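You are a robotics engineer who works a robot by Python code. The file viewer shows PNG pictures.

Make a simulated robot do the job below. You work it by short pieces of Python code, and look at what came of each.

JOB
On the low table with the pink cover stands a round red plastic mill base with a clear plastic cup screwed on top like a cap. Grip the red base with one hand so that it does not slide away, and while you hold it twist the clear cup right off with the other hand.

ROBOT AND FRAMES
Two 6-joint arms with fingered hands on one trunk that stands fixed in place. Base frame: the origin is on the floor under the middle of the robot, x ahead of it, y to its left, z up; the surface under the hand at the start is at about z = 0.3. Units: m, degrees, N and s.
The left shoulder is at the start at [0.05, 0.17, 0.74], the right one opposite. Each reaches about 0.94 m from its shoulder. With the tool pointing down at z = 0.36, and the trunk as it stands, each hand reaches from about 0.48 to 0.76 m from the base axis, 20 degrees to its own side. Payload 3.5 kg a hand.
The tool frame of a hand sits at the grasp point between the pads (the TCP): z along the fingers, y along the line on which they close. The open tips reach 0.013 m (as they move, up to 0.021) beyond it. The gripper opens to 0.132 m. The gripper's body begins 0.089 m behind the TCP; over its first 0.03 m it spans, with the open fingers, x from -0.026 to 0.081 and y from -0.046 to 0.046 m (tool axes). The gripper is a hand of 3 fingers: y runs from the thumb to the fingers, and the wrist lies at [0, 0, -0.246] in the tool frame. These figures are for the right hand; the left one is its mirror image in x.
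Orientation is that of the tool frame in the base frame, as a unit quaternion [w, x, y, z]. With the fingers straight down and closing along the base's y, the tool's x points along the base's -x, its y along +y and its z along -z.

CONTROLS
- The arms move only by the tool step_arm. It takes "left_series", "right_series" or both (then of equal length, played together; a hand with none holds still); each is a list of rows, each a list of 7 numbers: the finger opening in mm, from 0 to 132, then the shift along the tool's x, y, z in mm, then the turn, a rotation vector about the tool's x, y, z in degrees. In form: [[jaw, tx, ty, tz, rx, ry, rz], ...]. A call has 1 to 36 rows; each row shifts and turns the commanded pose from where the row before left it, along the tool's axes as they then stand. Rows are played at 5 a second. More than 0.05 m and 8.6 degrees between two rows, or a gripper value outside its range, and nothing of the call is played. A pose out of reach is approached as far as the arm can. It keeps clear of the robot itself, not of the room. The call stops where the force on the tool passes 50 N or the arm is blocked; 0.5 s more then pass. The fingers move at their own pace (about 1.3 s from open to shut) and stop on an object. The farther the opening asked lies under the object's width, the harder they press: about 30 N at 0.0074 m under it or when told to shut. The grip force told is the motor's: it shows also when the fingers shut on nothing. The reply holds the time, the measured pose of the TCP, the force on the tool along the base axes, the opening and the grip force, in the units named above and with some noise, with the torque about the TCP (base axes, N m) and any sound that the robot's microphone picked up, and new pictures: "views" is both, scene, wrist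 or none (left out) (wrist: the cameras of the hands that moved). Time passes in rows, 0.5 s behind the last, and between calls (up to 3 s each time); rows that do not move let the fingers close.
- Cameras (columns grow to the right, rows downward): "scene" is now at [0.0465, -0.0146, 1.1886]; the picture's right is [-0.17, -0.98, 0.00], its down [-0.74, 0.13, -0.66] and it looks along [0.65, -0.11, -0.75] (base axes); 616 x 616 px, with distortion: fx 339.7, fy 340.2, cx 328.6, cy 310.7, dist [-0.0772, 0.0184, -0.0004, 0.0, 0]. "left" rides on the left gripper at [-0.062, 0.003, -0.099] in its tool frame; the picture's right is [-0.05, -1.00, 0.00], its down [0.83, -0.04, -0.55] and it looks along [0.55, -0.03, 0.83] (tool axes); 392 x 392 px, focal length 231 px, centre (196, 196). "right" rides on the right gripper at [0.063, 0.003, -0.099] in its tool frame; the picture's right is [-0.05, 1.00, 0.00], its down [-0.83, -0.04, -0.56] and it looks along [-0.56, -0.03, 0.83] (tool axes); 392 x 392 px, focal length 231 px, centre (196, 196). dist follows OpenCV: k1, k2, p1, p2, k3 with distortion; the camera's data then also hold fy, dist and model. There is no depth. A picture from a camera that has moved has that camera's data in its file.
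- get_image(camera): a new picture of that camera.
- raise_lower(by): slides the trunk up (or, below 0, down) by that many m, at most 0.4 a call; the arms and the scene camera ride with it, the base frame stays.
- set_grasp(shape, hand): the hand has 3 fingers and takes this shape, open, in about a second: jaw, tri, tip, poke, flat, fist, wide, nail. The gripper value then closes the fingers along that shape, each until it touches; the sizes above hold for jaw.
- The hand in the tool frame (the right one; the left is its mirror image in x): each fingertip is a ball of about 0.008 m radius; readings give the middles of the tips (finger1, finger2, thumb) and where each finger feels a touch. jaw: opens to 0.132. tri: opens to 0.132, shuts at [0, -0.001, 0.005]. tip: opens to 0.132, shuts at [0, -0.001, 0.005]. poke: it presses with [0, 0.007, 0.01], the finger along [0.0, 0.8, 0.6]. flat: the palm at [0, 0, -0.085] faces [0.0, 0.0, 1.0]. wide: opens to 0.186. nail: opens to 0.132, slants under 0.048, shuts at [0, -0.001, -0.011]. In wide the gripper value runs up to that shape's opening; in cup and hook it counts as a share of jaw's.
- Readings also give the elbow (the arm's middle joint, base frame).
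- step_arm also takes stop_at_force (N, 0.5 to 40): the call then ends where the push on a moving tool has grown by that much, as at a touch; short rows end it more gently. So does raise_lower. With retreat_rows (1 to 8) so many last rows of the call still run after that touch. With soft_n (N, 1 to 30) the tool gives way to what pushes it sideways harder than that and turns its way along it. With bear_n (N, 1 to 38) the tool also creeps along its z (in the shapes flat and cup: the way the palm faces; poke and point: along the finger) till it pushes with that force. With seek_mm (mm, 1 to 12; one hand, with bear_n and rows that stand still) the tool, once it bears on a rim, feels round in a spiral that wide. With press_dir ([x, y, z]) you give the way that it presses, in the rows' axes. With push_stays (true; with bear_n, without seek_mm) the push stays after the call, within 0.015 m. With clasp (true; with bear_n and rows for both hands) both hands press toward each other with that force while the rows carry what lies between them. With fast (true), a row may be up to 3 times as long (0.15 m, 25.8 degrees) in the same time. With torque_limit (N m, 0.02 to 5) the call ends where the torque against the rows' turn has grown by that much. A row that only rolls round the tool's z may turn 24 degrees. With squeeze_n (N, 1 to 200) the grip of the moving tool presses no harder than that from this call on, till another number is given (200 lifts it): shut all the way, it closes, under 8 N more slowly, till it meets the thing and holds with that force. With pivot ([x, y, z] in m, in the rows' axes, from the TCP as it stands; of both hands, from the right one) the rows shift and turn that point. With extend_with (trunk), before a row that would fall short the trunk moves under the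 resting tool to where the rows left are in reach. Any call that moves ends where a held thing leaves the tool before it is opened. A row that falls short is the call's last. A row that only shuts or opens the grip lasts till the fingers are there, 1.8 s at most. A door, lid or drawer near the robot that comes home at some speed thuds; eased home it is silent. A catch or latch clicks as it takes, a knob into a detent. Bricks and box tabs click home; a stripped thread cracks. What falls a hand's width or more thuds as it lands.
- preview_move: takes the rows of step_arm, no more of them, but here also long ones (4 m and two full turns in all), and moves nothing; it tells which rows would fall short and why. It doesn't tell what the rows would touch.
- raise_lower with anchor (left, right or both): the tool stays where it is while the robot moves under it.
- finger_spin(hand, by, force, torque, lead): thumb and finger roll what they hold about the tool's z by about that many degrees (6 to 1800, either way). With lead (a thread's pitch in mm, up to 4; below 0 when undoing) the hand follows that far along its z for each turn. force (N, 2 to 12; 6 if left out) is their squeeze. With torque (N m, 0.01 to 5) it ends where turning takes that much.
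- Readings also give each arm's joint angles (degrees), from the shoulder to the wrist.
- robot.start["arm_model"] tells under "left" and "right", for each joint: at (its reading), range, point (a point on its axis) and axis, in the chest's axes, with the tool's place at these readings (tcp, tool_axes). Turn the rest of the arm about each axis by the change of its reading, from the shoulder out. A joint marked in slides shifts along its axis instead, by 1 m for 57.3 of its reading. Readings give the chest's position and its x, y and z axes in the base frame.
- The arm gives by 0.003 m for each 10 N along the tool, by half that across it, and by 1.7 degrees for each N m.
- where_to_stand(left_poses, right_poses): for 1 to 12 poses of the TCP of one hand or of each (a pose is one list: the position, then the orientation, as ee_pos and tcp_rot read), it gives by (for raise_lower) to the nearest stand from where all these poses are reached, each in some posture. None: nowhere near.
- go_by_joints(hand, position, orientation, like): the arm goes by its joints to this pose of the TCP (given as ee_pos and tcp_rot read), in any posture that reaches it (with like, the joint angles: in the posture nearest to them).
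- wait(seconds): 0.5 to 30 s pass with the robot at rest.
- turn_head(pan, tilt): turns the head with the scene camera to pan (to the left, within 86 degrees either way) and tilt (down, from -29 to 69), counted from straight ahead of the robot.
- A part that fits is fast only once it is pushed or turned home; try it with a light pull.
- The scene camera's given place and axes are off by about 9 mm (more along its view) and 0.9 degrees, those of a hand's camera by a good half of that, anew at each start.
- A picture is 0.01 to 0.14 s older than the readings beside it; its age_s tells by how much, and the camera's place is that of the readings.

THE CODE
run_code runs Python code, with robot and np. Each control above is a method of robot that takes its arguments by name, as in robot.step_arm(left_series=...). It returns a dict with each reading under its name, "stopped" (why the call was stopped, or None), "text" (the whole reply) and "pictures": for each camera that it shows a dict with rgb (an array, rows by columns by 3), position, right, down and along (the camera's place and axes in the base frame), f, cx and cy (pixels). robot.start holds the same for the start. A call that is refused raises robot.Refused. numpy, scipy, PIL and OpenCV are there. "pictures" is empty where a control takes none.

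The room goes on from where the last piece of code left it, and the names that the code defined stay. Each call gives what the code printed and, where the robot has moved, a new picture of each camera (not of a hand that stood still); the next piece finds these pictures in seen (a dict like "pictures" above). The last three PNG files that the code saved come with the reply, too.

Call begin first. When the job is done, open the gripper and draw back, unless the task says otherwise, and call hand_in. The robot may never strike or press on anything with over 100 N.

Request:
begin()

```text
The code runs in /workdir/runs/start0.
time: 0.0
left_ee_pos: [0.5646, 0.3918, 0.5635]
left_tcp_rot: [-0.001, -0.001, 1.0, 0.0]
left_wrist_force: [-0.5, -1.3, -0.4]
left_wrist_torque: [0.02, 0.04, -0.02]
left_width: 0.1319
left_grasp_force: 0.0
left_shape: jaw
left_fingertips: [[-0.0113, 0.0741, 0.0047], [0.012, 0.0736, 0.0048], [-0.0001, -0.0745, 0.0042]]
left_joint angles: [23.2, 97.2, 0.0, 8.2, 0.0, -97.2, 66.8]
left_elbow: [0.4711, 0.3525, 0.7952]
right_ee_pos: [0.5857, -0.2025, 0.609]
right_tcp_rot: [-0.001, -0.001, 1.0, 0.0]
right_wrist_force: [-0.6, -0.7, 0.7]
right_wrist_torque: [0.01, -0.02, -0.01]
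right_width: 0.1318
right_grasp_force: 0.0
right_shape: jaw
right_fingertips: [[0.013, 0.0743, 0.0052], [-0.0125, 0.0734, 0.005], [-0.0004, -0.0749, 0.0038]]
right_joint angles: [3.6, 102.2, 0.0, 7.4, 0.0, -102.2, -93.6]
right_elbow: [0.4872, -0.1961, 0.8366]
trunk travel left (down, up): [-0.225, 0.485]
chest position: [0.0019, 0.0014, 0.739]
chest axes: [[1.0, 0.0004, -0.001], [-0.0004, 1.0, -0.0002], [0.001, 0.0002, 1.0]]
head pan, tilt: [-9.9, 48.6]
at 0 s; pictures: scene, right, left
```

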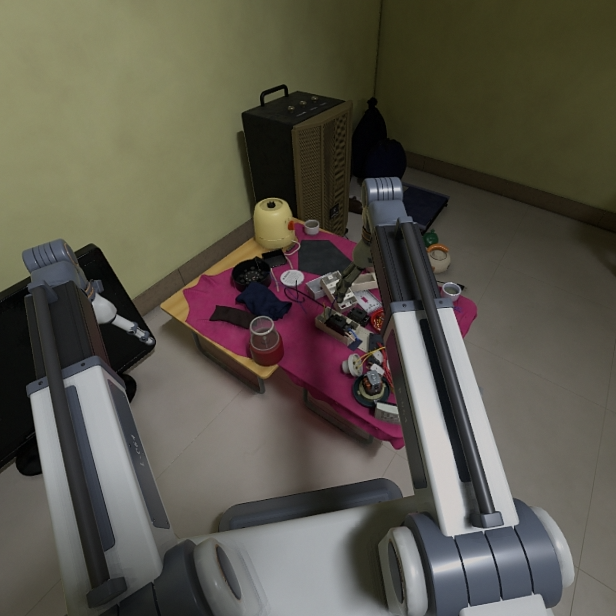

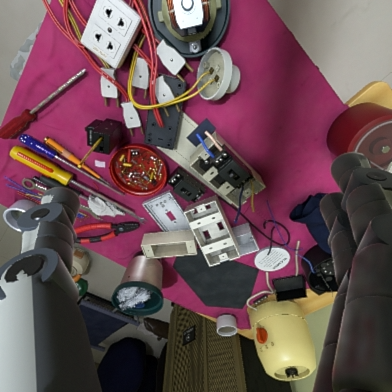

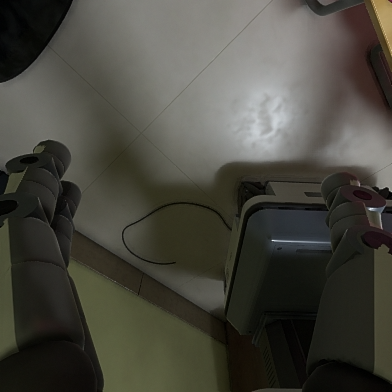

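```python
from PIL import Image
import json
S=robot.start
print(S.keys())
print(json.dumps(S['arm_model'],default=lambda o:np.array(o).tolist()))
for k,p in S['pictures'].items():
    print(k,{a:b for a,b in p.items() if a!='rgb'})
im=Image.fromarray(S['pictures']['scene']['rgb'])
im.crop((150,180,480,460)).resize((1320,1120),Image.LANCZOS).save('a.png')
im.crop((225,295,315,385)).resize((900,900),Image.LANCZOS).save('b.png')
```

```text
dict_keys(['stopped', 'text', 'time', 'left_ee_pos', 'left_tcp_rot', 'left_wrist_force', 'left_wrist_torque', 'left_width', 'left_grasp_force', 'left_shape', 'left_fingertips', 'left_joint angles', 'left_elbow', 'right_ee_pos', 'right_tcp_rot', 'right_wrist_force', 'right_wrist_torque', 'right_width', 'right_grasp_force', 'right_shape', 'right_fingertips', 'right_joint angles', 'right_elbow', 'trunk travel left (down, up)', 'chest position', 'chest axes', 'head pan, tilt', 'pictures', 'arm_model'])
{"left": {"at": [23.19, 97.23, 0.0, 8.23, 0.0, -97.23, 66.83], "range": [[-107.0, 107.0], [38.0, 138.0], [0.0, 0.0], [0.0, 16.0], [-164.0, 164.0], [-115.0, 115.0], [-172.0, 172.0]], "point": [[0.0494, 0.1699, -0.1292], [0.0493, 0.1698, 0.0008], [0.3228, 0.287, 0.0389], [0.472, 0.351, 0.0597], [0.472, 0.351, 0.0597], [0.5632, 0.3901, 0.0724], [0.5633, 0.3901, 0.0074]], "axis": [[-0.001, -0.0002, 1.0], [0.3939, -0.9192, 0.0002], [0.0, 0.0, 0.0], [0.9117, 0.3907, 0.1269], [-0.9117, -0.3907, -0.1269], [0.3939, -0.9192, 0.0001], [-0.001, -0.0003, 1.0]], "slides": [false, false, false, true, false, false, false], "tcp": [0.5635, 0.3901, -0.174], "tool_axes": [[-1.0, -0.0004, -0.001], [-0.0004, 1.0, 0.0003], [0.001, 0.0003, -1.0]]}, "right": {"at": [3.57, 102.18, 0.0, 7.41, 0.0, -102.18, -93.59], "range": [[-107.0, 107.0], [38.0, 138.0], [0.0, 0.0],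 [0.0, 16.0], [-164.0, 164.0], [-115.0, 115.0], [-172.0, 172.0]], "point": [[0.0494, -0.1701, -0.1292], [0.0493, -0.1702, 0.0008], [0.3419, -0.1884, 0.0643], [0.4875, -0.1975, 0.096], [0.4875, -0.1975, 0.096], [0.5851, -0.2036, 0.1172], [0.5852, -0.2036, 0.0522]], "axis": [[0.001, 0.0002, -1.0], [-0.0623, -0.9981, -0.0003], [0.0, 0.0, 0.0], [0.9754, -0.0609, 0.2119], [0.9754, -0.0609, 0.2119], [-0.0623, -0.9981, -0.0002], [0.001, 0.0002, -1.0]], "slides": [false, false, false, true, false, false, false], "tcp": [0.5853, -0.2036, -0.1292], "tool_axes": [[-1.0, -0.0003, -0.001], [-0.0003, 1.0, 0.0002], [0.001, 0.0002, -1.0]]}}
scene {'position': array([ 0.0465, -0.0146,  1.1886]), 'right': array([-1.724e-01, -9.850e-01,  4.000e-04]), 'down': array([-0.7396,  0.1292, -0.6606]), 'along': array([ 0.6506, -0.1142, -0.7508]), 'f': 339.7, 'cx': 328.6, 'cy': 310.7, 'fy': 340.2, 'dist': array([-0.0772,  0.0184, -0.0004,  0.    ,  0.    ]), 'model': 'radial', 'age_s': 0.078}
right {'position': array([ 0.5234, -0.199 ,  0.7075]), 'right': array([ 5.190e-02,  9.987e-01, -6.000e-04]), 'down': array([ 0.8315, -0.0428,  0.5538]), 'along': array([ 0.5531, -0.0293, -0.8326]), 'f': 230.7, 'cx': 196.0, 'cy': 196.0, 'age_s': 0.096}
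left {'position': array([0.6264, 0.395 , 0.6634]), 'right': array([ 5.310e-02, -9.986e-01,  5.000e-04]), 'down': array([-0.8285, -0.0438,  0.5582]), 'along': array([-0.5574, -0.03  , -0.8297]), 'f': 230.7, 'cx': 196.0, 'cy': 196.0, 'age_s': 0.071}
at 0 s; pictures: a.png, b.png
```

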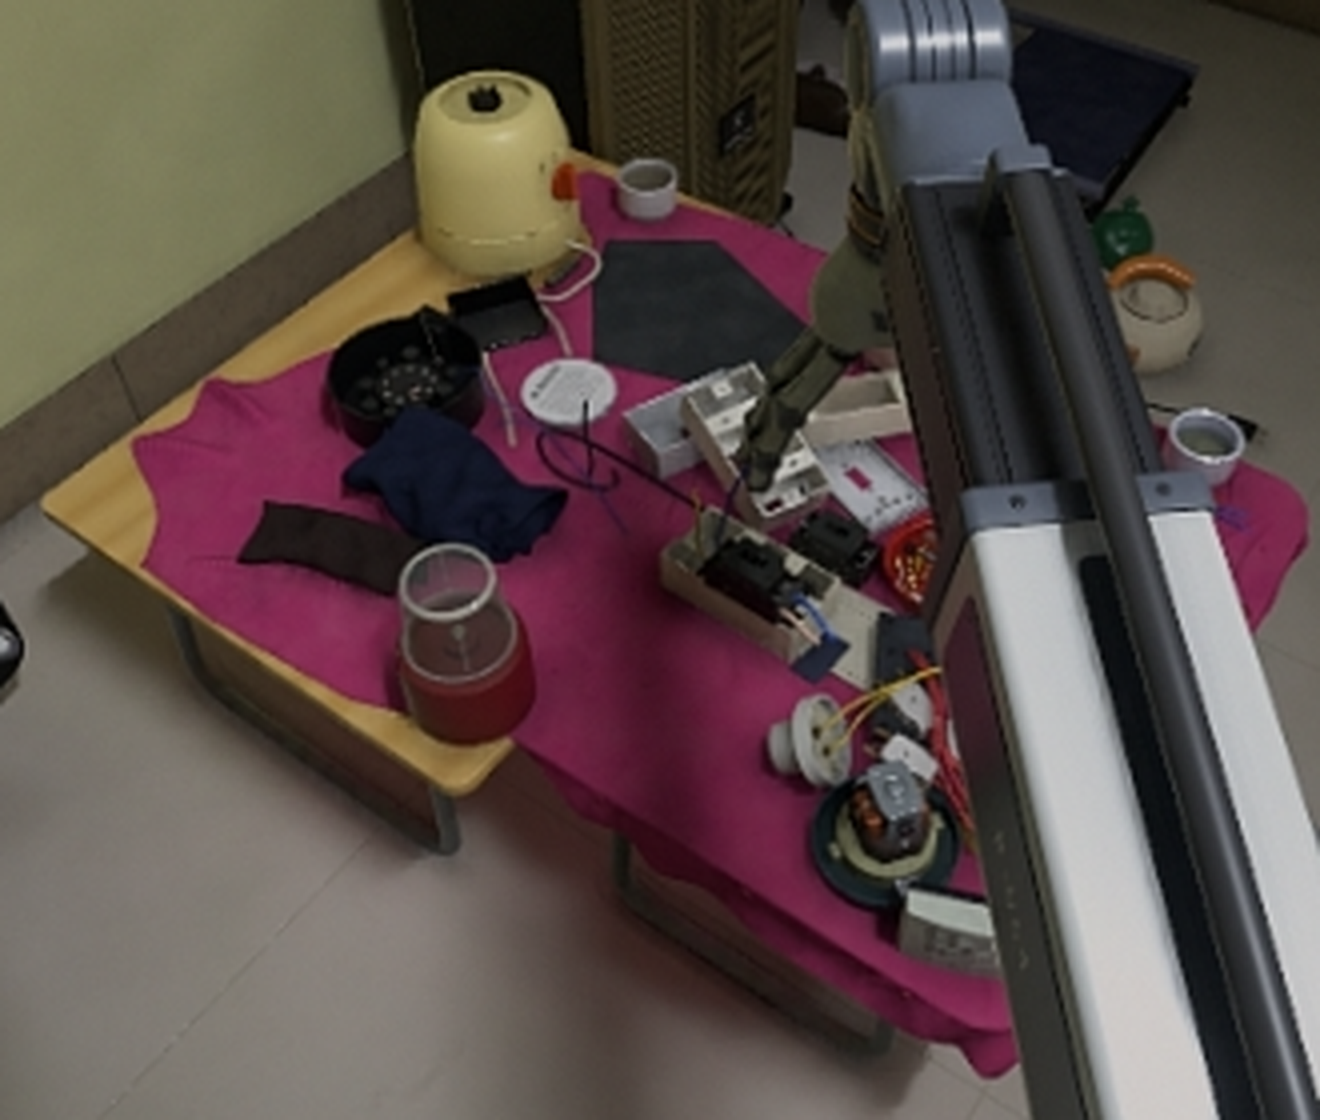

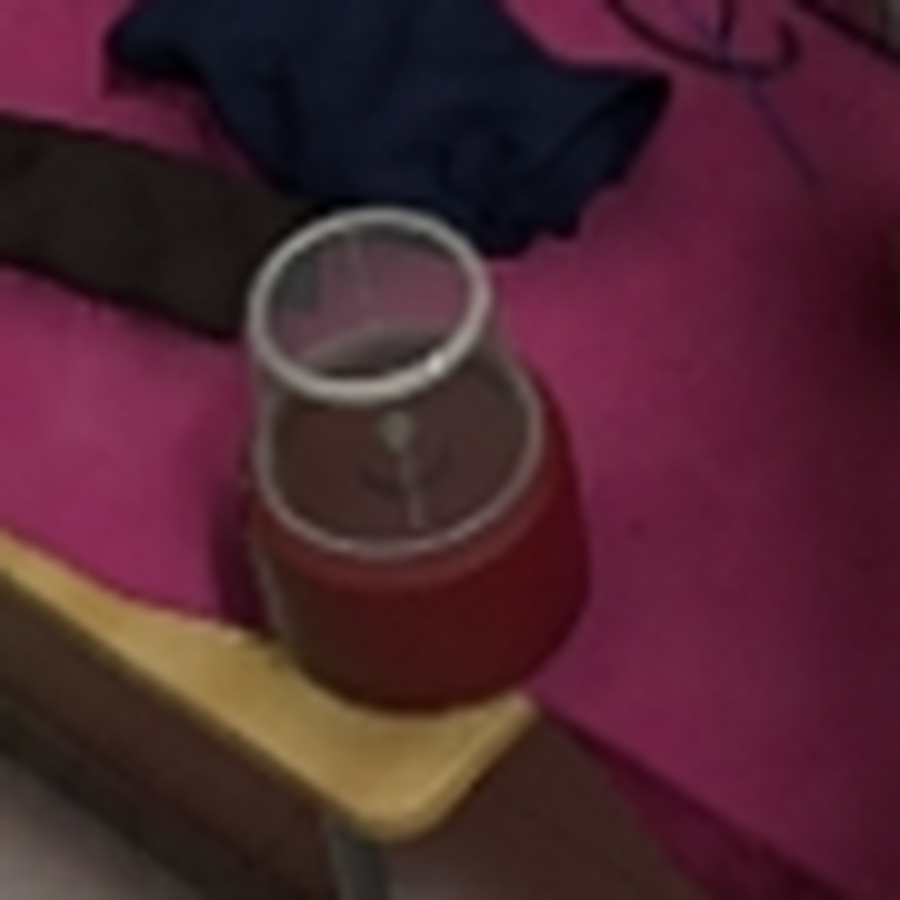

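```python
import cv2
from scipy.spatial.transform import Rotation as Rot
np.set_printoptions(precision=4,suppress=True)
def camR(p): return np.array([p['right'],p['down'],p['along']])
def ray(p,u,v):
    K=np.array([[p['f'],0,p['cx']],[0,p.get('fy',p['f']),p['cy']],[0,0,1]])
    d=np.array(p.get('dist',np.zeros(5)),float)
    x=cv2.undistortPoints(np.array([[[u,v]]],float),K,d)[0,0]
    r=camR(p).T@np.array([x[0],x[1],1]); return r/np.linalg.norm(r)
def atz(p,u,v,z):
    r=ray(p,u,v); o=np.array(p['position']); return o+r*(z-o[2])/r[2]
def proj(p,P):
    P=np.atleast_2d(P); c=(P-np.array(p['position']))@camR(p).T
    K=np.array([[p['f'],0,p['cx']],[0,p.get('fy',p['f']),p['cy']],[0,0,1]])
    d=np.array(p.get('dist',np.zeros(5)),float)
    return cv2.projectPoints(c,np.zeros(3),np.zeros(3),K,d)[0][:,0]
def tri(obs):
    A=np.zeros((3,3));b=np.zeros(3)
    for p,u,v in obs:
        r=ray(p,u,v);M=np.eye(3)-np.outer(r,r);A+=M;b+=M@np.array(p['position'])
    X=np.linalg.solve(A,b)
    return X,[proj(p,X)[0]-[u,v] for p,u,v in obs]
P0=S['pictures']; sc=P0['scene']
for z in (0.28,0.3,0.32): print(z,atz(sc,267,365.5,z),atz(sc,264.5,378,z),atz(sc,161,305,z),atz(sc,278,365,z))
for z in (0.38,0.42,0.46): print(z,atz(sc,262,325,z),atz(sc,262,325,z)-atz(sc,250,326,z))
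print(tri([(sc,292,278),(P0['right'],272,259)]))
print(tri([(sc,311.5,223.5),(P0['right'],226,330)]))
Image.fromarray(P0['right']['rgb']).resize((1176,1176),Image.LANCZOS).save('a.png')
```

```text
0.28 [0.6421 0.0767 0.28  ] [0.5986 0.0868 0.28  ] [0.9674 0.4505 0.28  ] [0.6382 0.0424 0.28  ]
0.3 [0.629  0.0747 0.3   ] [0.5864 0.0846 0.3   ] [0.9471 0.4402 0.3   ] [0.6251 0.0412 0.3   ]
0.32 [0.6159 0.0726 0.32  ] [0.5743 0.0823 0.32  ] [0.9268 0.43   0.32  ] [0.6121 0.0399 0.32  ]
0.38 [0.7249 0.0736 0.38  ] [-0.0023 -0.0366  0.    ]
0.42 [0.6913 0.0693 0.42  ] [-0.0022 -0.0348  0.    ]
0.46 [0.6577 0.0649 0.46  ] [-0.0021 -0.033   0.    ]
(array([ 0.9669, -0.0396,  0.3313]), [array([0.0043, 0.6202]), array([-0.0256,  0.9697])])
(array([ 1.2641, -0.1501,  0.3504]), [array([-0.9607,  1.3687]), array([-1.3953,  2.0151])])
at 0 s; pictures: a.png
```

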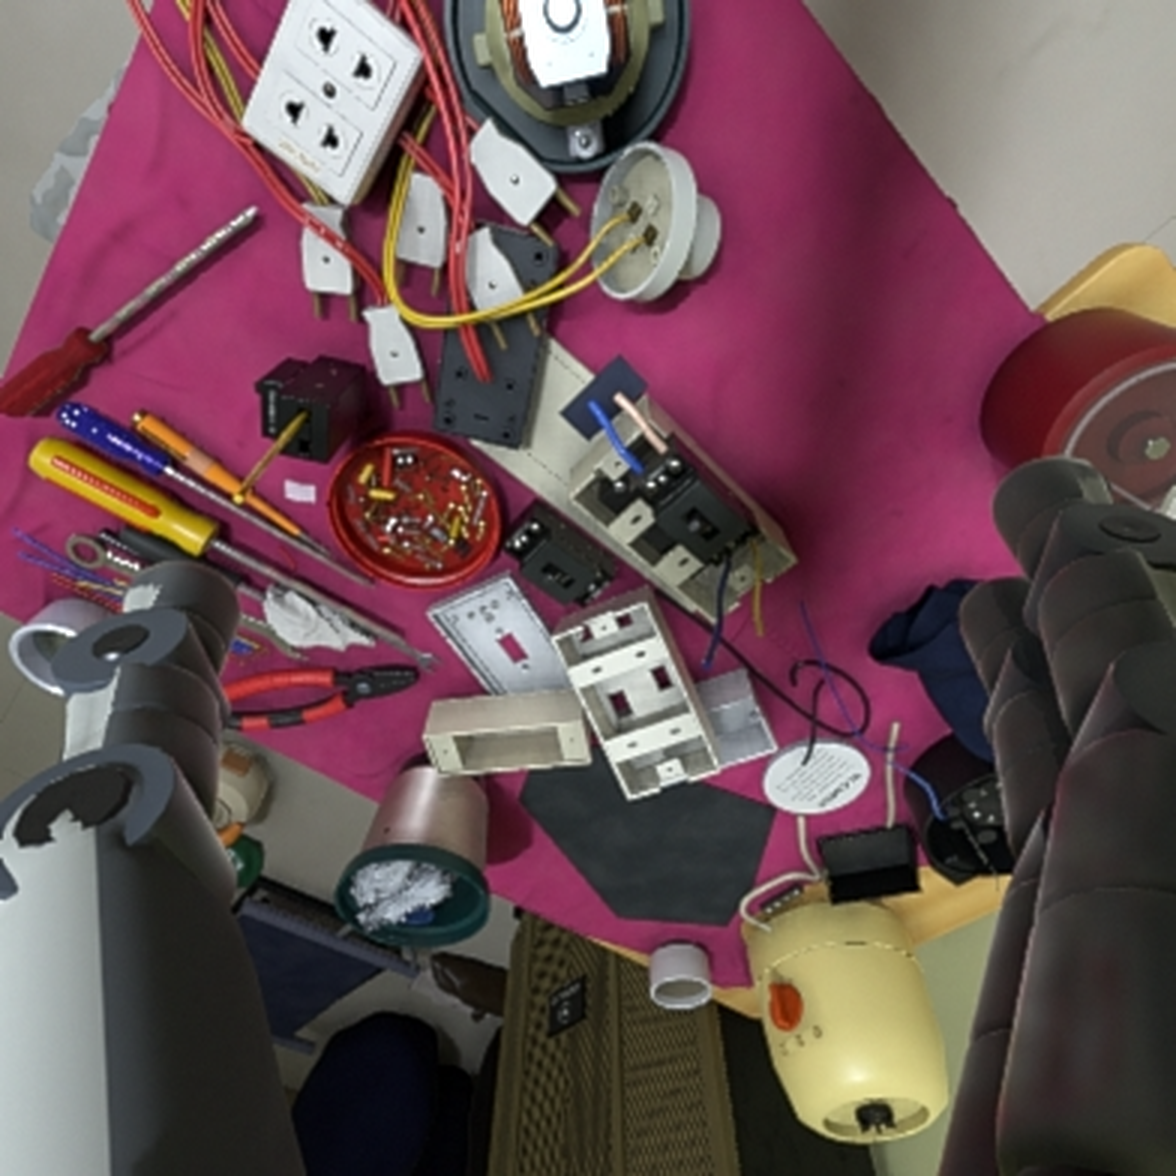

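```python
last=dict(S)
def upd(r):
    global last
    last=r; return r
def q2R(q): return Rot.from_quat([q[1],q[2],q[3],q[0]]).as_matrix()
def R2q(R):
    x=Rot.from_matrix(R).as_quat(); return [float(x[3]),float(x[0]),float(x[1]),float(x[2])]
def pose(h): return np.array(last[h+'_ee_pos'],float),q2R(last[h+'_tcp_rot'])
def rows_between(p0,R0,p1,R1,jaw,step=0.025,ang=6,n=None):
    rv=Rot.from_matrix(R0.T@R1).as_rotvec()
    if n is None: n=max(1,int(np.ceil(max(np.linalg.norm(p1-p0)/step,np.degrees(np.linalg.norm(rv))/ang))))
    rows=[];R=R0.copy();dR=Rot.from_rotvec(rv/n).as_matrix()
    for i in range(n):
        t=R.T@(p1-p0)/n*1000
        rows.append([float(jaw)]+[float(a) for a in t]+[float(a) for a in np.degrees(rv/n)]); R=R@dR
    return rows
def show(r,hs=('left','right')):
    print('t',r['time'],'stopped',r['stopped'])
    for h in hs:
        print(h,'pos',r[h+'_ee_pos'],'q',r[h+'_tcp_rot'],'F',r[h+'_wrist_force'],'T',r[h+'_wrist_torque'],'w',r[h+'_width'],'g',r[h+'_grasp_force'],'J',r[h+'_joint angles'])
def move(h,p,R=None,jaw=132,step=0.025,ang=6,views='none',**kw):
    p0,R0=pose(h)
    if R is None:R=R0
    rows=rows_between(p0,R0,np.array(p,float),R,jaw,step,ang)
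    for i in range(0,len(rows),36):
        a={h+'_series':rows[i:i+36]}
        if views!='none':a['views']=views
        r=upd(robot.step_arm(**a,**kw))
        if r['stopped']:break
    show(r,(h,)); return r
def prev(h,p,R=None,jaw=132):
    p0,R0=pose(h)
    if R is None:R=R0
    rows=rows_between(p0,R0,np.array(p,float),R,jaw,0.04,8)
    print(robot.preview_move(**{h+'_series':rows})['text'])
def Rz(a): return Rot.from_euler('z',a,degrees=True).as_matrix()
RD=np.diag([-1.,1,-1])
def big(p,name,box=None,s=3):
    im=Image.fromarray(p['rgb'])
    if box: im=im.crop(box)
    im.resize((int(im.width*s),int(im.height*s)),Image.LANCZOS).save(name)
prev('right',[0.58,0.04,0.58],RD)
r=move('right',[0.58,0.04,0.58],RD,views='both')
print(r['text'])
V1=r['pictures']; big(V1['right'],'a.png')
```

```text
every row is in reach
right fingertips at the last pose, as now bent (base frame): [[0.569, 0.113, 0.576], [0.593, 0.113, 0.576], [0.581, -0.036, 0.577]]
t 3.2 stopped None
right pos [0.5812, 0.0402, 0.5812] q [-0.001, -0.001, 1.0, 0.0] F [0.0, -0.7, -0.4] T [-0.04, 0.03, 0.02] w 0.1318 g 0.1 J [-21.5, 98.8, 0.0, 9.0, 0.0, -98.8, -68.5]
time: 3.2
left_ee_pos: [0.5649, 0.3921, 0.5639]
left_tcp_rot: [-0.001, -0.001, 1.0, 0.0]
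left_wrist_force: [0.3, 0.0, 0.1]
left_wrist_torque: [-0.01, 0.03, 0.02]
left_width: 0.1319
left_grasp_force: 0.0
left_shape: jaw
left_fingertips: [[-0.0113, 0.0741, 0.0047], [0.012, 0.0736, 0.0048], [-0.0001, -0.0745, 0.0042]]
left_joint angles: [23.2, 97.3, 0.0, 8.3, 0.0, -97.3, 66.8]
left_elbow: [0.4719, 0.351, 0.7982]
right_ee_pos: [0.5812, 0.0402, 0.5812]
right_tcp_rot: [-0.001, -0.001, 1.0, 0.0]
right_wrist_force: [0.0, -0.7, -0.4]
right_wrist_torque: [-0.04, 0.03, 0.02]
right_width: 0.1318
right_grasp_force: 0.1
right_shape: jaw
right_fingertips: [[0.013, 0.0743, 0.0052], [-0.0125, 0.0734, 0.005], [-0.0004, -0.0749, 0.0038]]
right_joint angles: [-21.5, 98.8, 0.0, 9.0, 0.0, -98.8, -68.5]
right_elbow: [0.4883, 0.0028, 0.81]
right joints allow a turn about the tool's z of: [240.0, -100.0]
trunk travel left (down, up): [-0.225, 0.485]
chest position: [0.0019, 0.0016, 0.7389]
chest axes: [[1.0, 0.0, -0.001], [0.0, 1.0, -0.0005], [0.001, 0.0005, 1.0]]
head pan, tilt: [-9.9, 48.6]
at 3 s; pictures: scene, right, a.png
```

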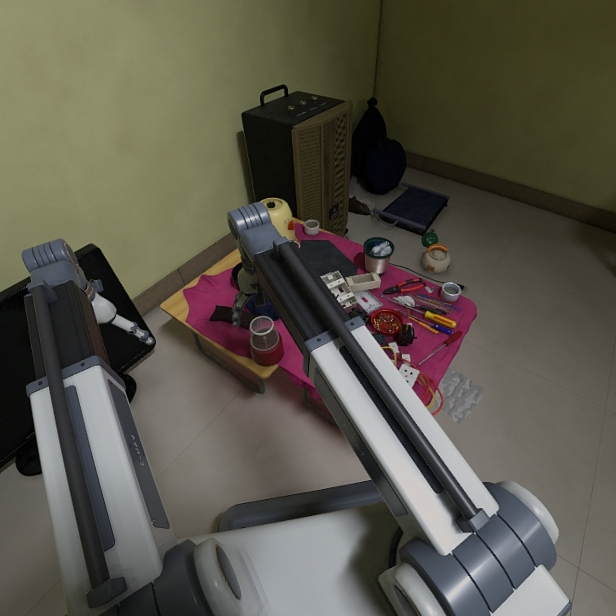

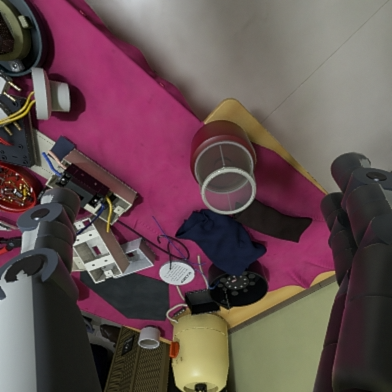

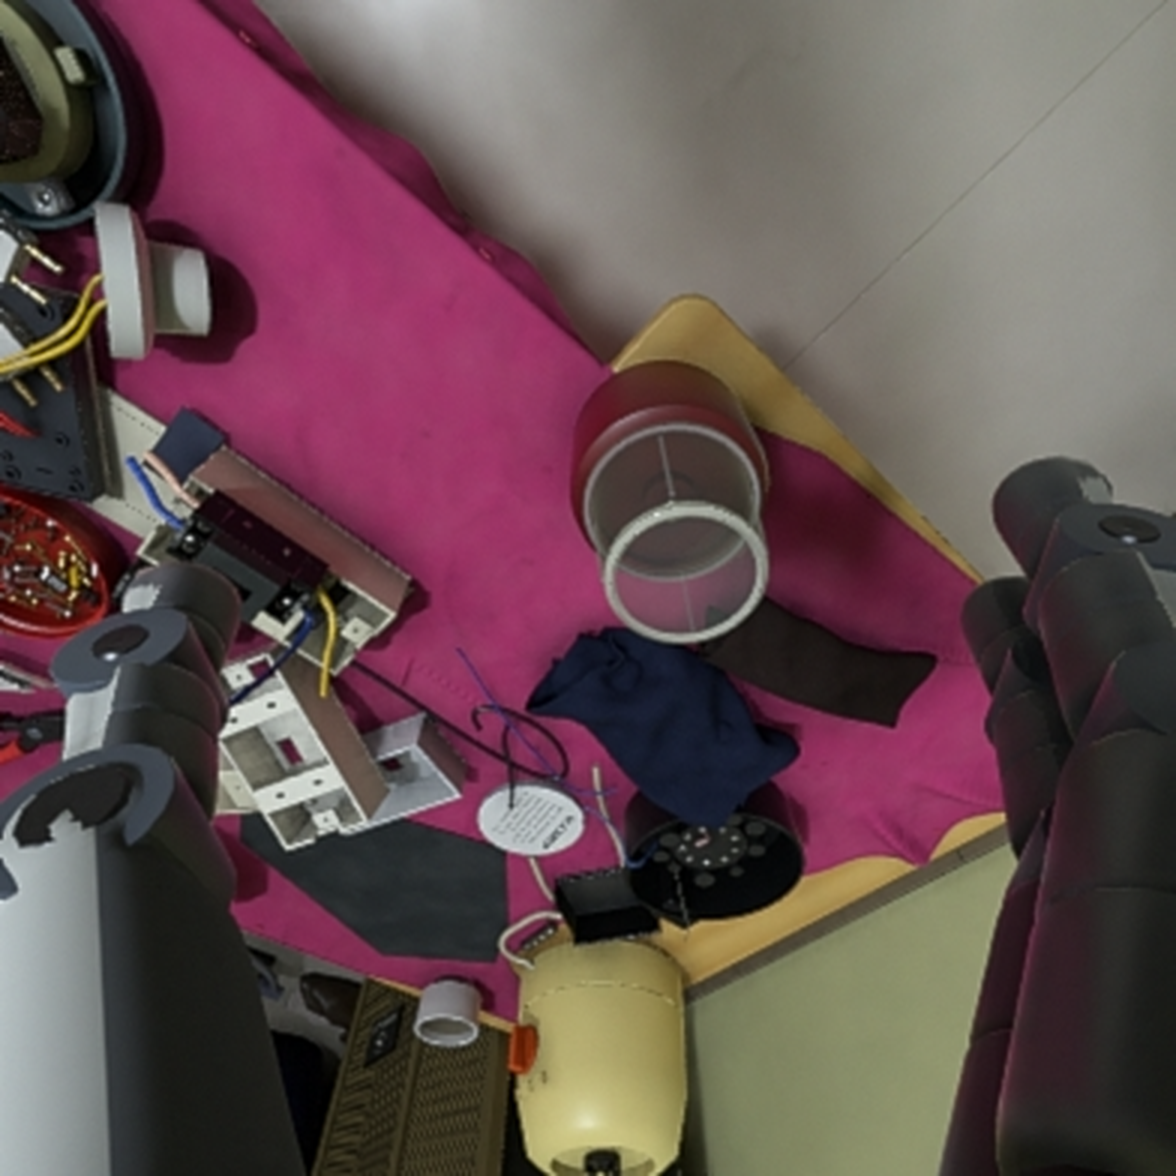

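```python
print(tri([(V1['scene'],262,325.3),(V1['right'],228.5,190.7)]))
print(tri([(V1['scene'],264.5,378.3),(V1['right'],230.5,98),(P0['right'],381,81)]))
r=move('right',[0.67,-0.02,0.57],RD,views='both'); V2=r['pictures']; big(V2['right'],'a.png')
r=move('right',[0.69,0.10,0.55],RD,views='both'); V3=r['pictures']; big(V3['right'],'b.png')
r=move('right',[0.54,0.06,0.49],RD,views='both'); V4=r['pictures']; big(V4['right'],'c.png')
```

```text
(array([0.6583, 0.0681, 0.4592]), [array([-1.1413, -0.0961]), array([-2.7111, -0.4511])])
(array([0.5889, 0.0886, 0.3012]), [array([-1.4983, -0.984 ]), array([-1.3743, -1.7443]), array([-1.6878, -0.2532])])
t 4.8 stopped None
right pos [0.6686, -0.0208, 0.5684] q [-0.002, -0.002, 1.0, 0.0] F [-0.5, 0.6, 0.1] T [-0.01, -0.02, 0.02] w 0.1318 g 0.1 J [-13.5, 97.0, 0.0, 12.6, 0.0, -97.1, -76.5]
t 6.2 stopped None
right pos [0.6914, 0.0998, 0.5499] q [0.003, 0.004, 1.0, -0.002] F [-0.3, 0.7, 0.9] T [0.02, 0.03, 0.01] w 0.1318 g 0.0 J [-22.9, 94.8, 0.0, 15.9, -0.4, -94.6, -66.6]
t 8.2 stopped None
right pos [0.5404, 0.0597, 0.4906] q [0.001, -0.001, 1.0, -0.001] F [0.1, -0.4, -0.6] T [-0.01, 0.0, 0.01] w 0.1318 g 0.0 J [-25.0, 89.8, 0.0, 6.9, 0.0, -89.8, -65.1]
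at 8 s; pictures: scene, right, a.png, b.png, c.png
```

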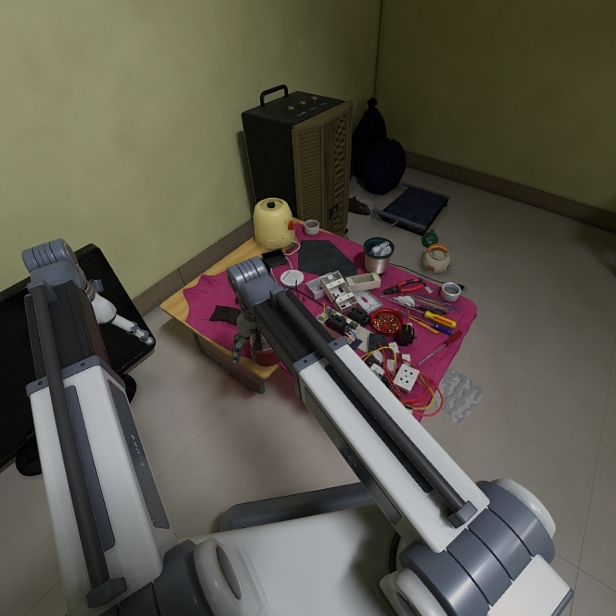

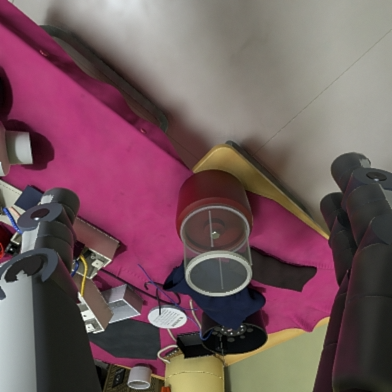

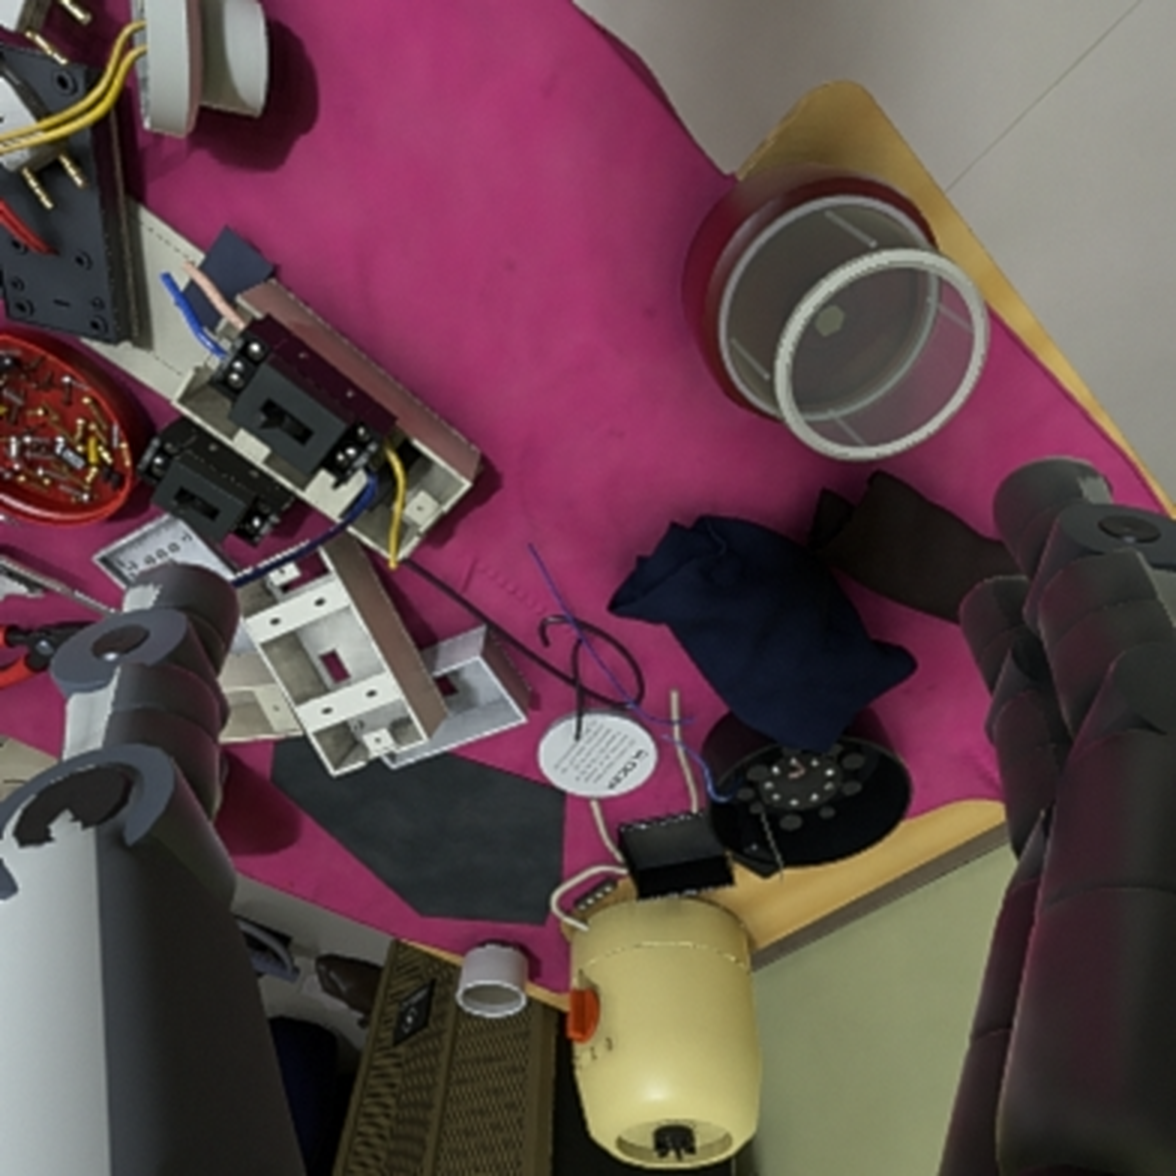

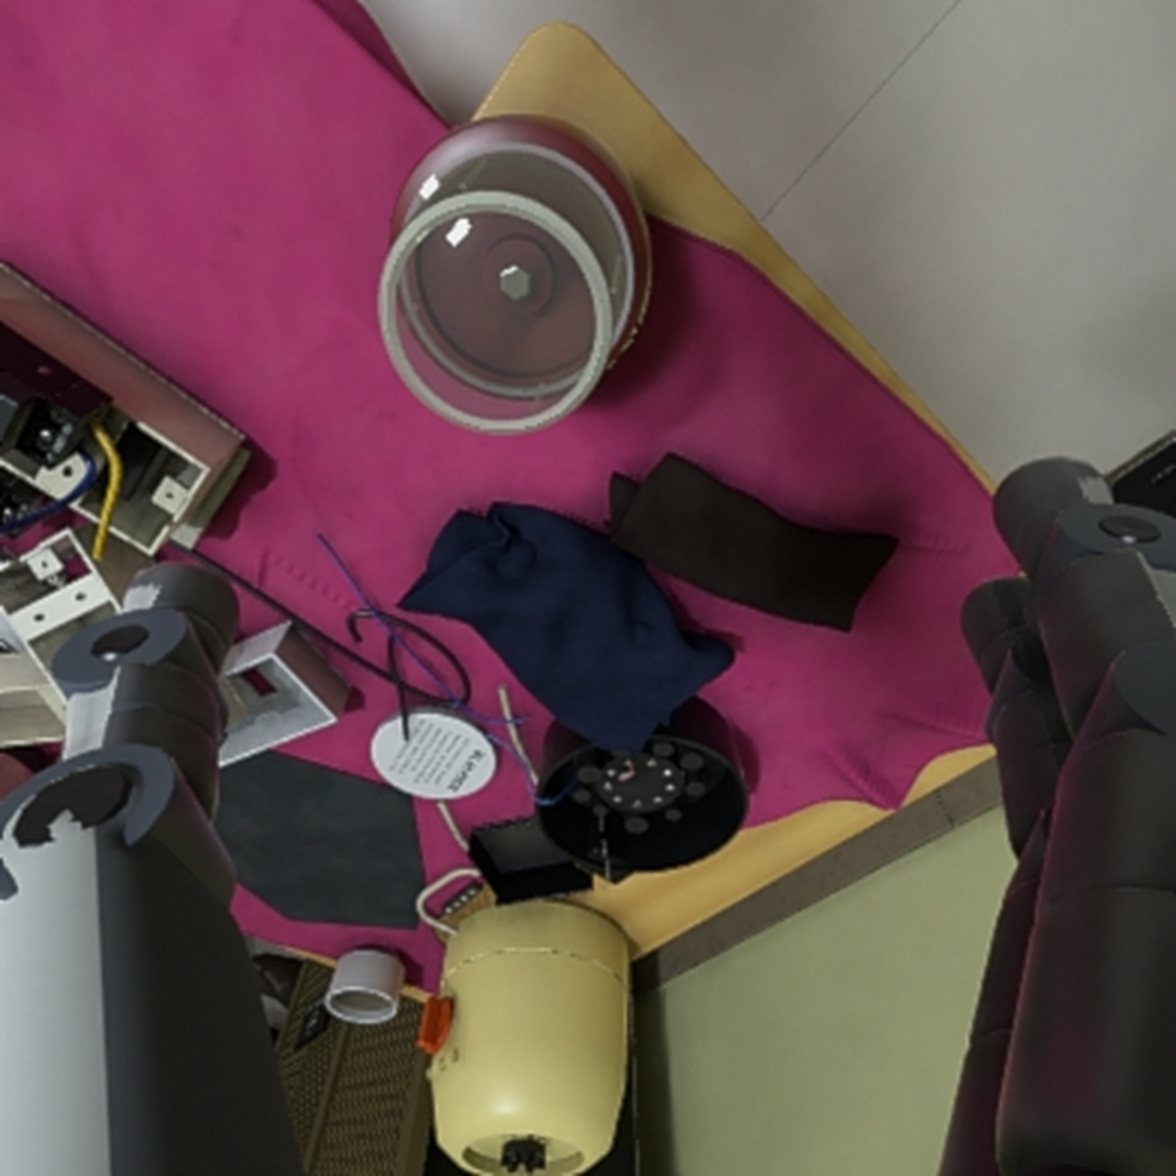

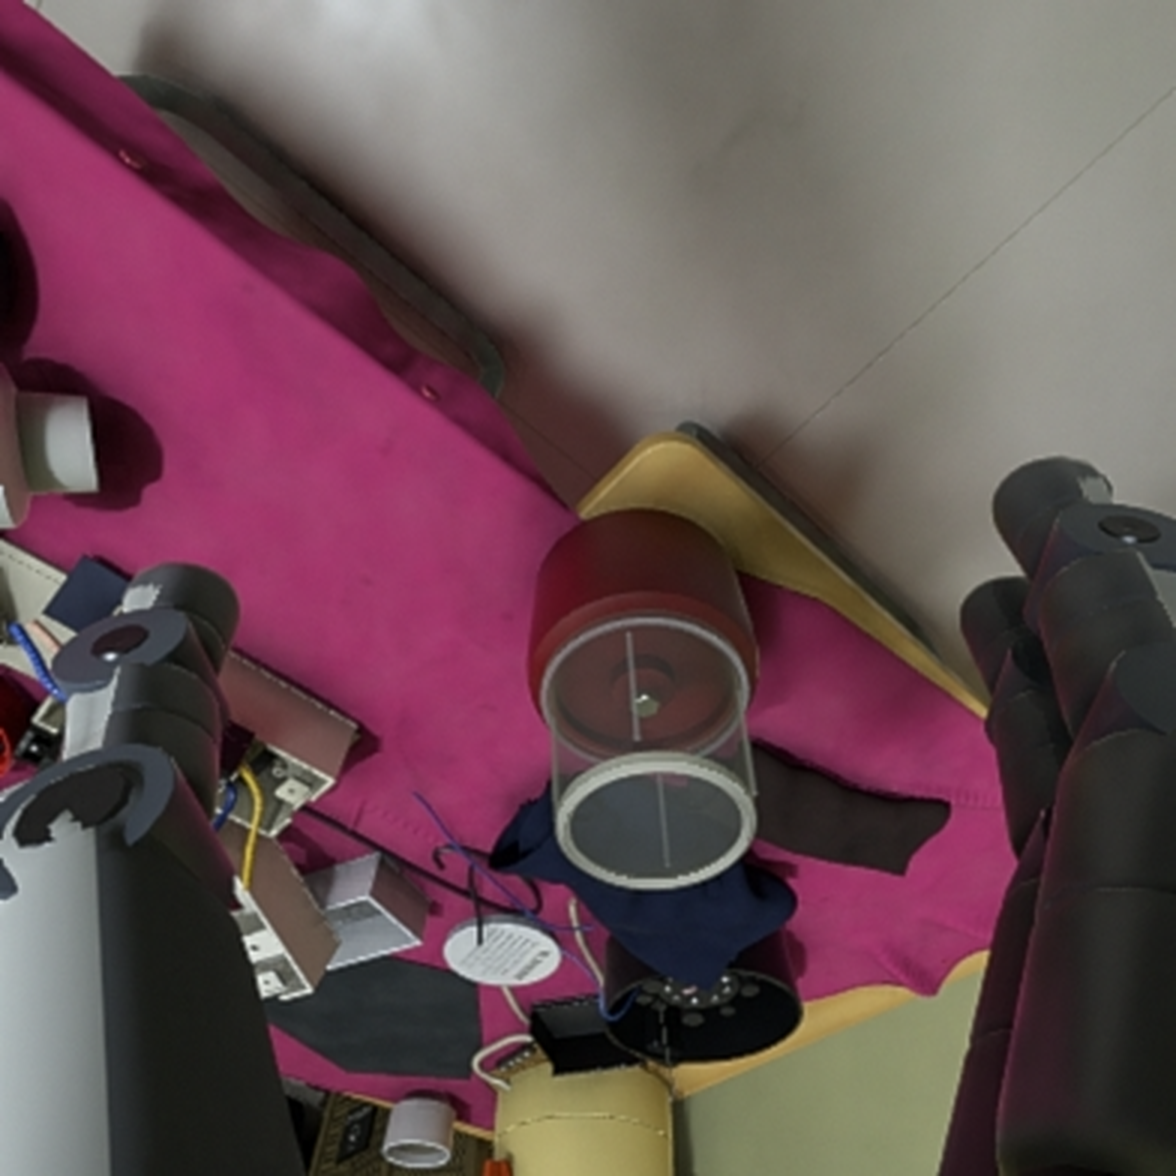

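```python
from scipy.optimize import least_squares
Vs=[V1['right'],V2['right'],V3['right'],V4['right']]
def T(pts): 
    X,e=tri([(Vs[i],u/3,v/3) for i,(u,v) in enumerate(pts) if u is not None]); print(X,np.round(e,1).tolist()); return X
print('nut');T([(None,0),(829,320),(514,283),(647,704)])
print('corner');T([(692,295),(840,81),(559,22),(672,433)])
print('brown corners');T([(936,655),(None,0),(897,537),(950,803)]);T([(895,727),(None,0),(850,631),(905,874)])
print('blue corner');T([(526,706),(608,607),(398,606),(490,858)])
print('notch');T([(611,372),(733,180),(None,0),(578,518)])
top={0:[(603,578),(769,566),(686,501),(686,644)],1:[(774,370),(989,335),(895,248),(865,461)],2:[(378,305),(614,320),(490,190),(497,435)],3:[(554,825),(757,818),(655,752),(657,890)]}
low={0:[(584,503),(762,495),(670,424)],1:[(719,320),(842,195)],2:[(510,141),(635,275)],3:[(541,690),(750,683),(645,614)]}
def fitc(d,x0,fix=None):
    def res(x):
        c=x[:2] if fix is None else fix
        return [np.linalg.norm(atz(Vs[i],u/3,v/3,x[2])[:2]-c)-x[3] for i in d for u,v in d[i]]
    s=least_squares(res,x0); print(s.x,np.round(s.fun*1000,1)); return s.x
ct=fitc(top,[.66,.07,.45,.035]); cl=fitc(low,[.66,.07,.39,.045])
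cb=fitc({0:[(660,361),(612,376)],3:[(640,509),(580,525)]},[.66,.07,.31,.05],ct[:2])
def circ(c,z,r):
    a=np.linspace(0,2*np.pi,90); return np.c_[c[0]+r*np.cos(a),c[1]+r*np.sin(a),np.full(90,z)]
def overlay(p,curves,name,box=None,s=5):
    im=Image.fromarray(p['rgb']); 
    if box is None: box=(0,0,im.width,im.height)
    im=np.array(im.crop(box).resize(((box[2]-box[0])*s,(box[3]-box[1])*s),Image.LANCZOS))
    for C in curves:
        for u,v in (proj(p,C)-box[:2])*s: cv2.circle(im,(int(u),int(v)),1,(0,255,0),-1)
    Image.fromarray(im).save(name)
cs=[circ(ct,ct[2],ct[3]),circ(cl,cl[2],cl[3]),circ(ct,0.305,0.052),circ(ct,0.375,0.052)]
overlay(Vs[3],cs,'a.png',(150,135,290,310),7)
overlay(Vs[2],cs,'b.png',(105,0,245,160),7)
```

```text
nut
[0.6736 0.0745 0.3823] [[-0.7, 0.2], [1.6, -1.1], [-0.9, 0.7]]
corner
[0.5936 0.0928 0.2937] [[0.5, 0.0], [-1.2, 0.2], [0.7, -1.2], [-0.2, 0.6]]
brown corners
[0.8315 0.264  0.3099] [[0.0, 0.1], [0.5, -0.2], [-0.5, -0.0]]
[0.8908 0.2449 0.3179] [[0.2, 0.0], [0.8, -0.2], [-0.9, 0.0]]
blue corner
[ 0.8483 -0.0185  0.3276] [[0.2, 0.4], [-0.4, 0.5], [0.8, -1.3], [-0.5, 0.4]]
notch
[0.6284 0.0485 0.3027] [[0.2, -0.1], [0.2, 0.2], [-0.4, -0.1]]
[0.6743 0.0741 0.4402 0.0345] [-0.2 -0.7  1.  -0.  -1.1  1.1  0.1  0.1  0.4 -1.4 -1.6  0.5 -0.7 -0.4
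  1.9  1. ]
[0.6736 0.0746 0.3779 0.0426] [ 0.5  0.5 -0.3 -0.2  0.7 -0.9 -1.  -0.2  0.6  0.3]
[0.66   2.2727 0.3093 0.0521] [ 0.   0.1  0.5 -0.6]
at 8 s; pictures: a.png, b.png
```

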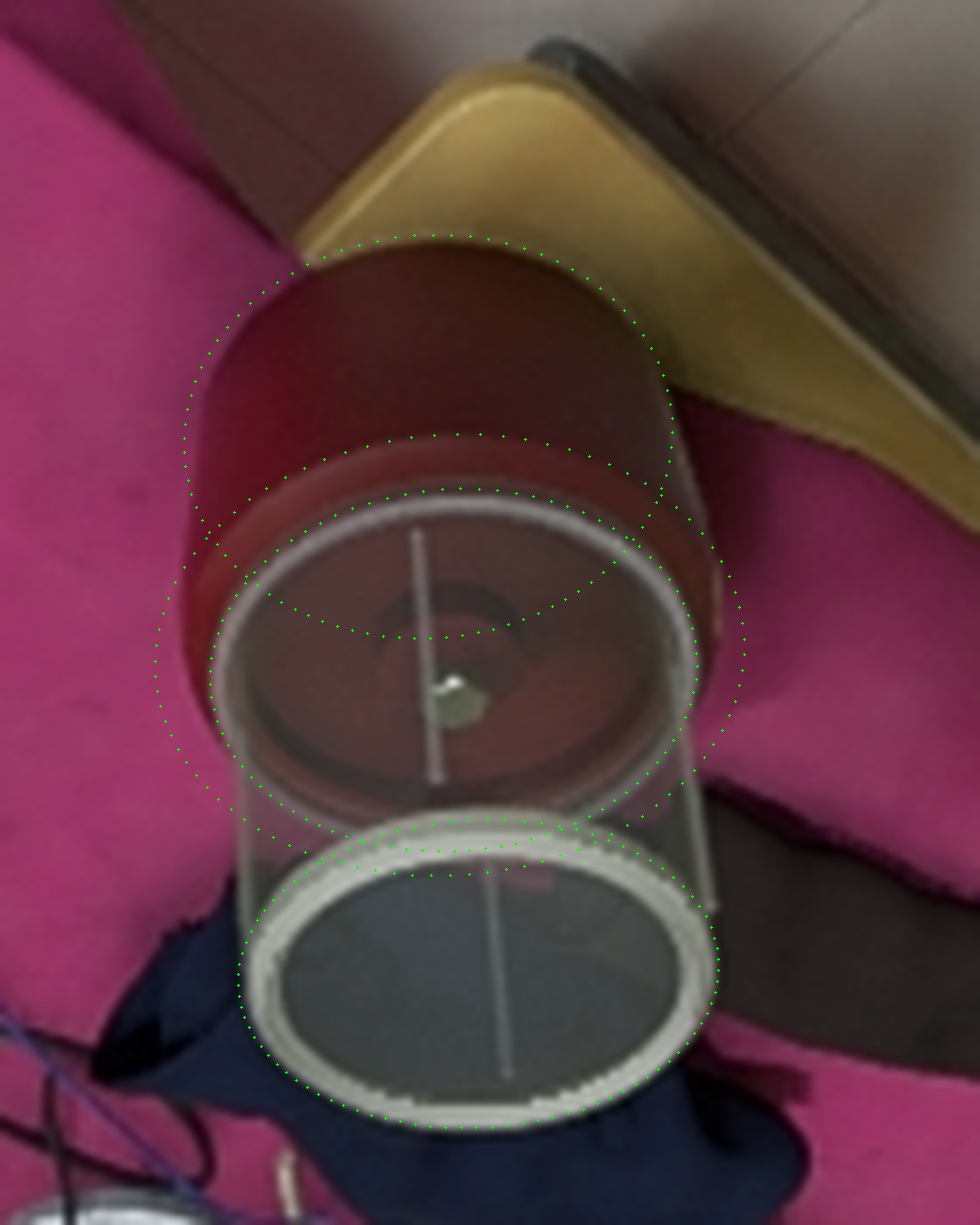

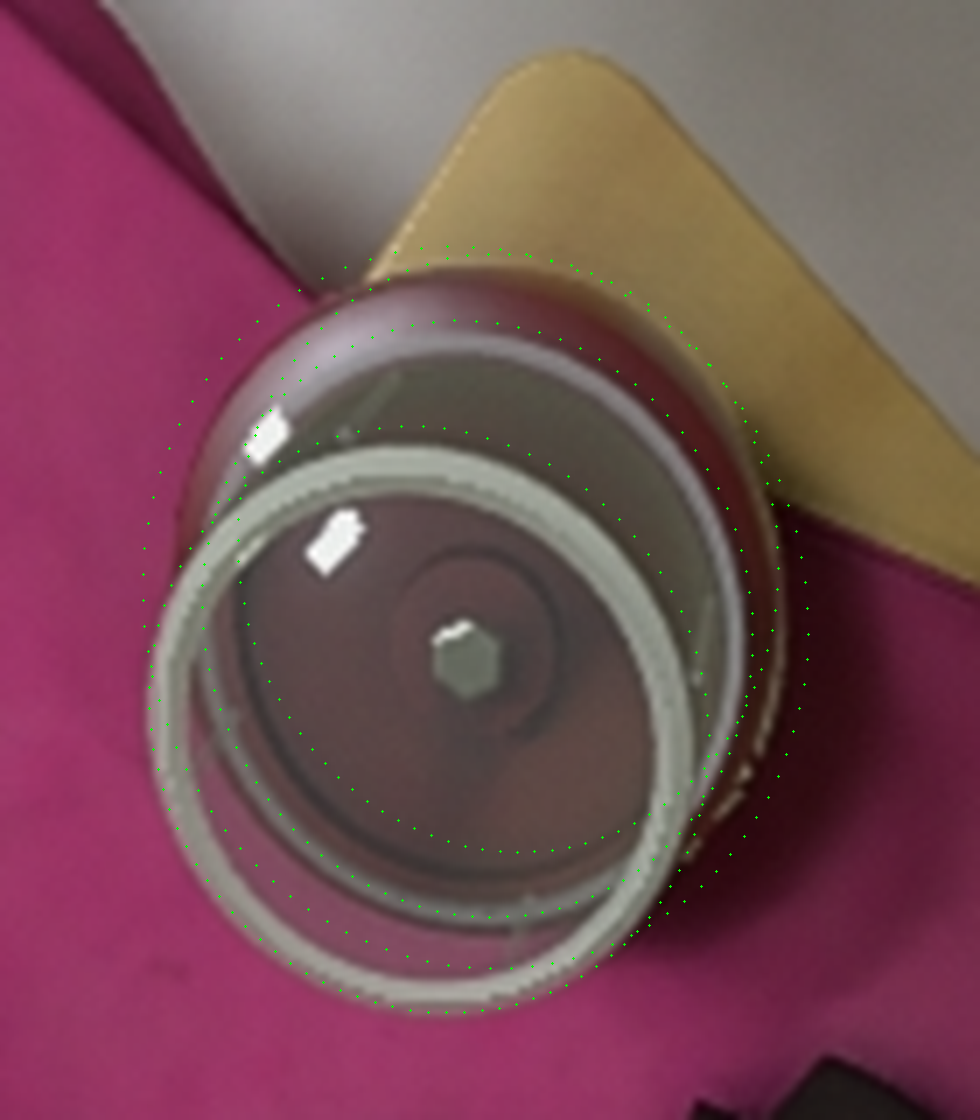

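```python
C=np.array([0.674,0.074])
r=move('right',[0.56,0.06,0.53],RD)
r=move('right',[C[0],C[1],0.52],RD,views='both'); W=[r['pictures']['right']]; Wp=[pose('right')]
for k in range(3):
    r=upd(robot.step_arm(right_series=[[132,0,0,0,0,0,10]]*7+[[132,0,0,0,0,0,0]],views='both')); show(r,('right',))
    W.append(r['pictures']['right']); Wp.append(pose('right'))
print(r['text'])
im=np.vstack([np.hstack([W[0]['rgb'],W[1]['rgb']]),np.hstack([W[2]['rgb'],W[3]['rgb']])])
Image.fromarray(im).resize((1568,1568),Image.LANCZOS).save('a.png')
```

```text
t 9.0 stopped None
right pos [0.5621, 0.0597, 0.5304] q [-0.001, 0.0, 1.0, 0.004] F [-0.2, -0.3, -0.3] T [-0.04, 0.0, 0.02] w 0.1318 g 0.0 J [-24.0, 93.9, 0.0, 8.0, 0.4, -93.8, -66.0]
t 10.5 stopped None
right pos [0.6729, 0.0729, 0.5198] q [0.0, -0.002, 1.0, -0.002] F [0.2, -0.3, -0.5] T [-0.02, 0.02, 0.0] w 0.1318 g 0.1 J [-21.4, 92.4, 0.0, 14.2, -0.2, -92.4, -68.7]
t 12.3 stopped None
right pos [0.6712, 0.0742, 0.5189] q [0.0, 0.576, 0.818, -0.003] F [-1.5, -0.1, -0.3] T [-0.01, -0.01, 0.03] w 0.1318 g 0.0 J [-21.5, 92.4, 0.0, 14.3, -0.2, -92.5, 1.7]
t 14.1 stopped None
right pos [0.671, 0.0742, 0.5192] q [0.002, 0.941, 0.339, 0.0] F [0.9, 0.5, 0.5] T [0.02, -0.02, 0.01] w 0.1318 g 0.0 J [-21.5, 92.4, 0.0, 14.2, -0.2, -92.4, 72.0]
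t 15.9 stopped None
right pos [0.6711, 0.074, 0.5186] q [-0.001, 0.966, -0.259, -0.002] F [-0.5, -0.9, 0.1] T [0.03, 0.0, 0.01] w 0.1318 g 0.1 J [-21.4, 92.3, 0.0, 14.2, 0.2, -92.4, 141.5]
time: 15.9
left_ee_pos: [0.5649, 0.3921, 0.5638]
left_tcp_rot: [-0.001, -0.001, 1.0, 0.0]
left_wrist_force: [-0.1, 0.4, 1.0]
left_wrist_torque: [0.03, 0.0, 0.0]
left_width: 0.1319
left_grasp_force: 0.0
left_shape: jaw
left_fingertips: [[-0.0113, 0.0741, 0.0047], [0.012, 0.0736, 0.0048], [-0.0001, -0.0745, 0.0042]]
left_joint angles: [23.2, 97.3, 0.0, 8.3, 0.0, -97.3, 66.8]
left_elbow: [0.4745, 0.3519, 0.799]
right_ee_pos: [0.6711, 0.074, 0.5186]
right_tcp_rot: [-0.001, 0.966, -0.259, -0.002]
right_wrist_force: [-0.5, -0.9, 0.1]
right_wrist_torque: [0.03, 0.0, 0.01]
right_width: 0.1318
right_grasp_force: 0.1
right_shape: jaw
right_fingertips: [[0.013, 0.0743, 0.0052], [-0.0125, 0.0734, 0.005], [-0.0004, -0.0749, 0.0038]]
right_joint angles: [-21.4, 92.3, 0.0, 14.2, 0.2, -92.4, 141.5]
right_elbow: [0.5804, 0.0368, 0.7638]
right joints allow a turn about the tool's z of: [30.0, -310.0]
trunk travel left (down, up): [-0.225, 0.485]
chest position: [0.002, 0.0016, 0.7389]
chest axes: [[1.0, 0.0, -0.0011], [0.0, 1.0, -0.0006], [0.0011, 0.0006, 1.0]]
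head pan, tilt: [-9.9, 48.6]
at 16 s; pictures: scene, right, a.png
```

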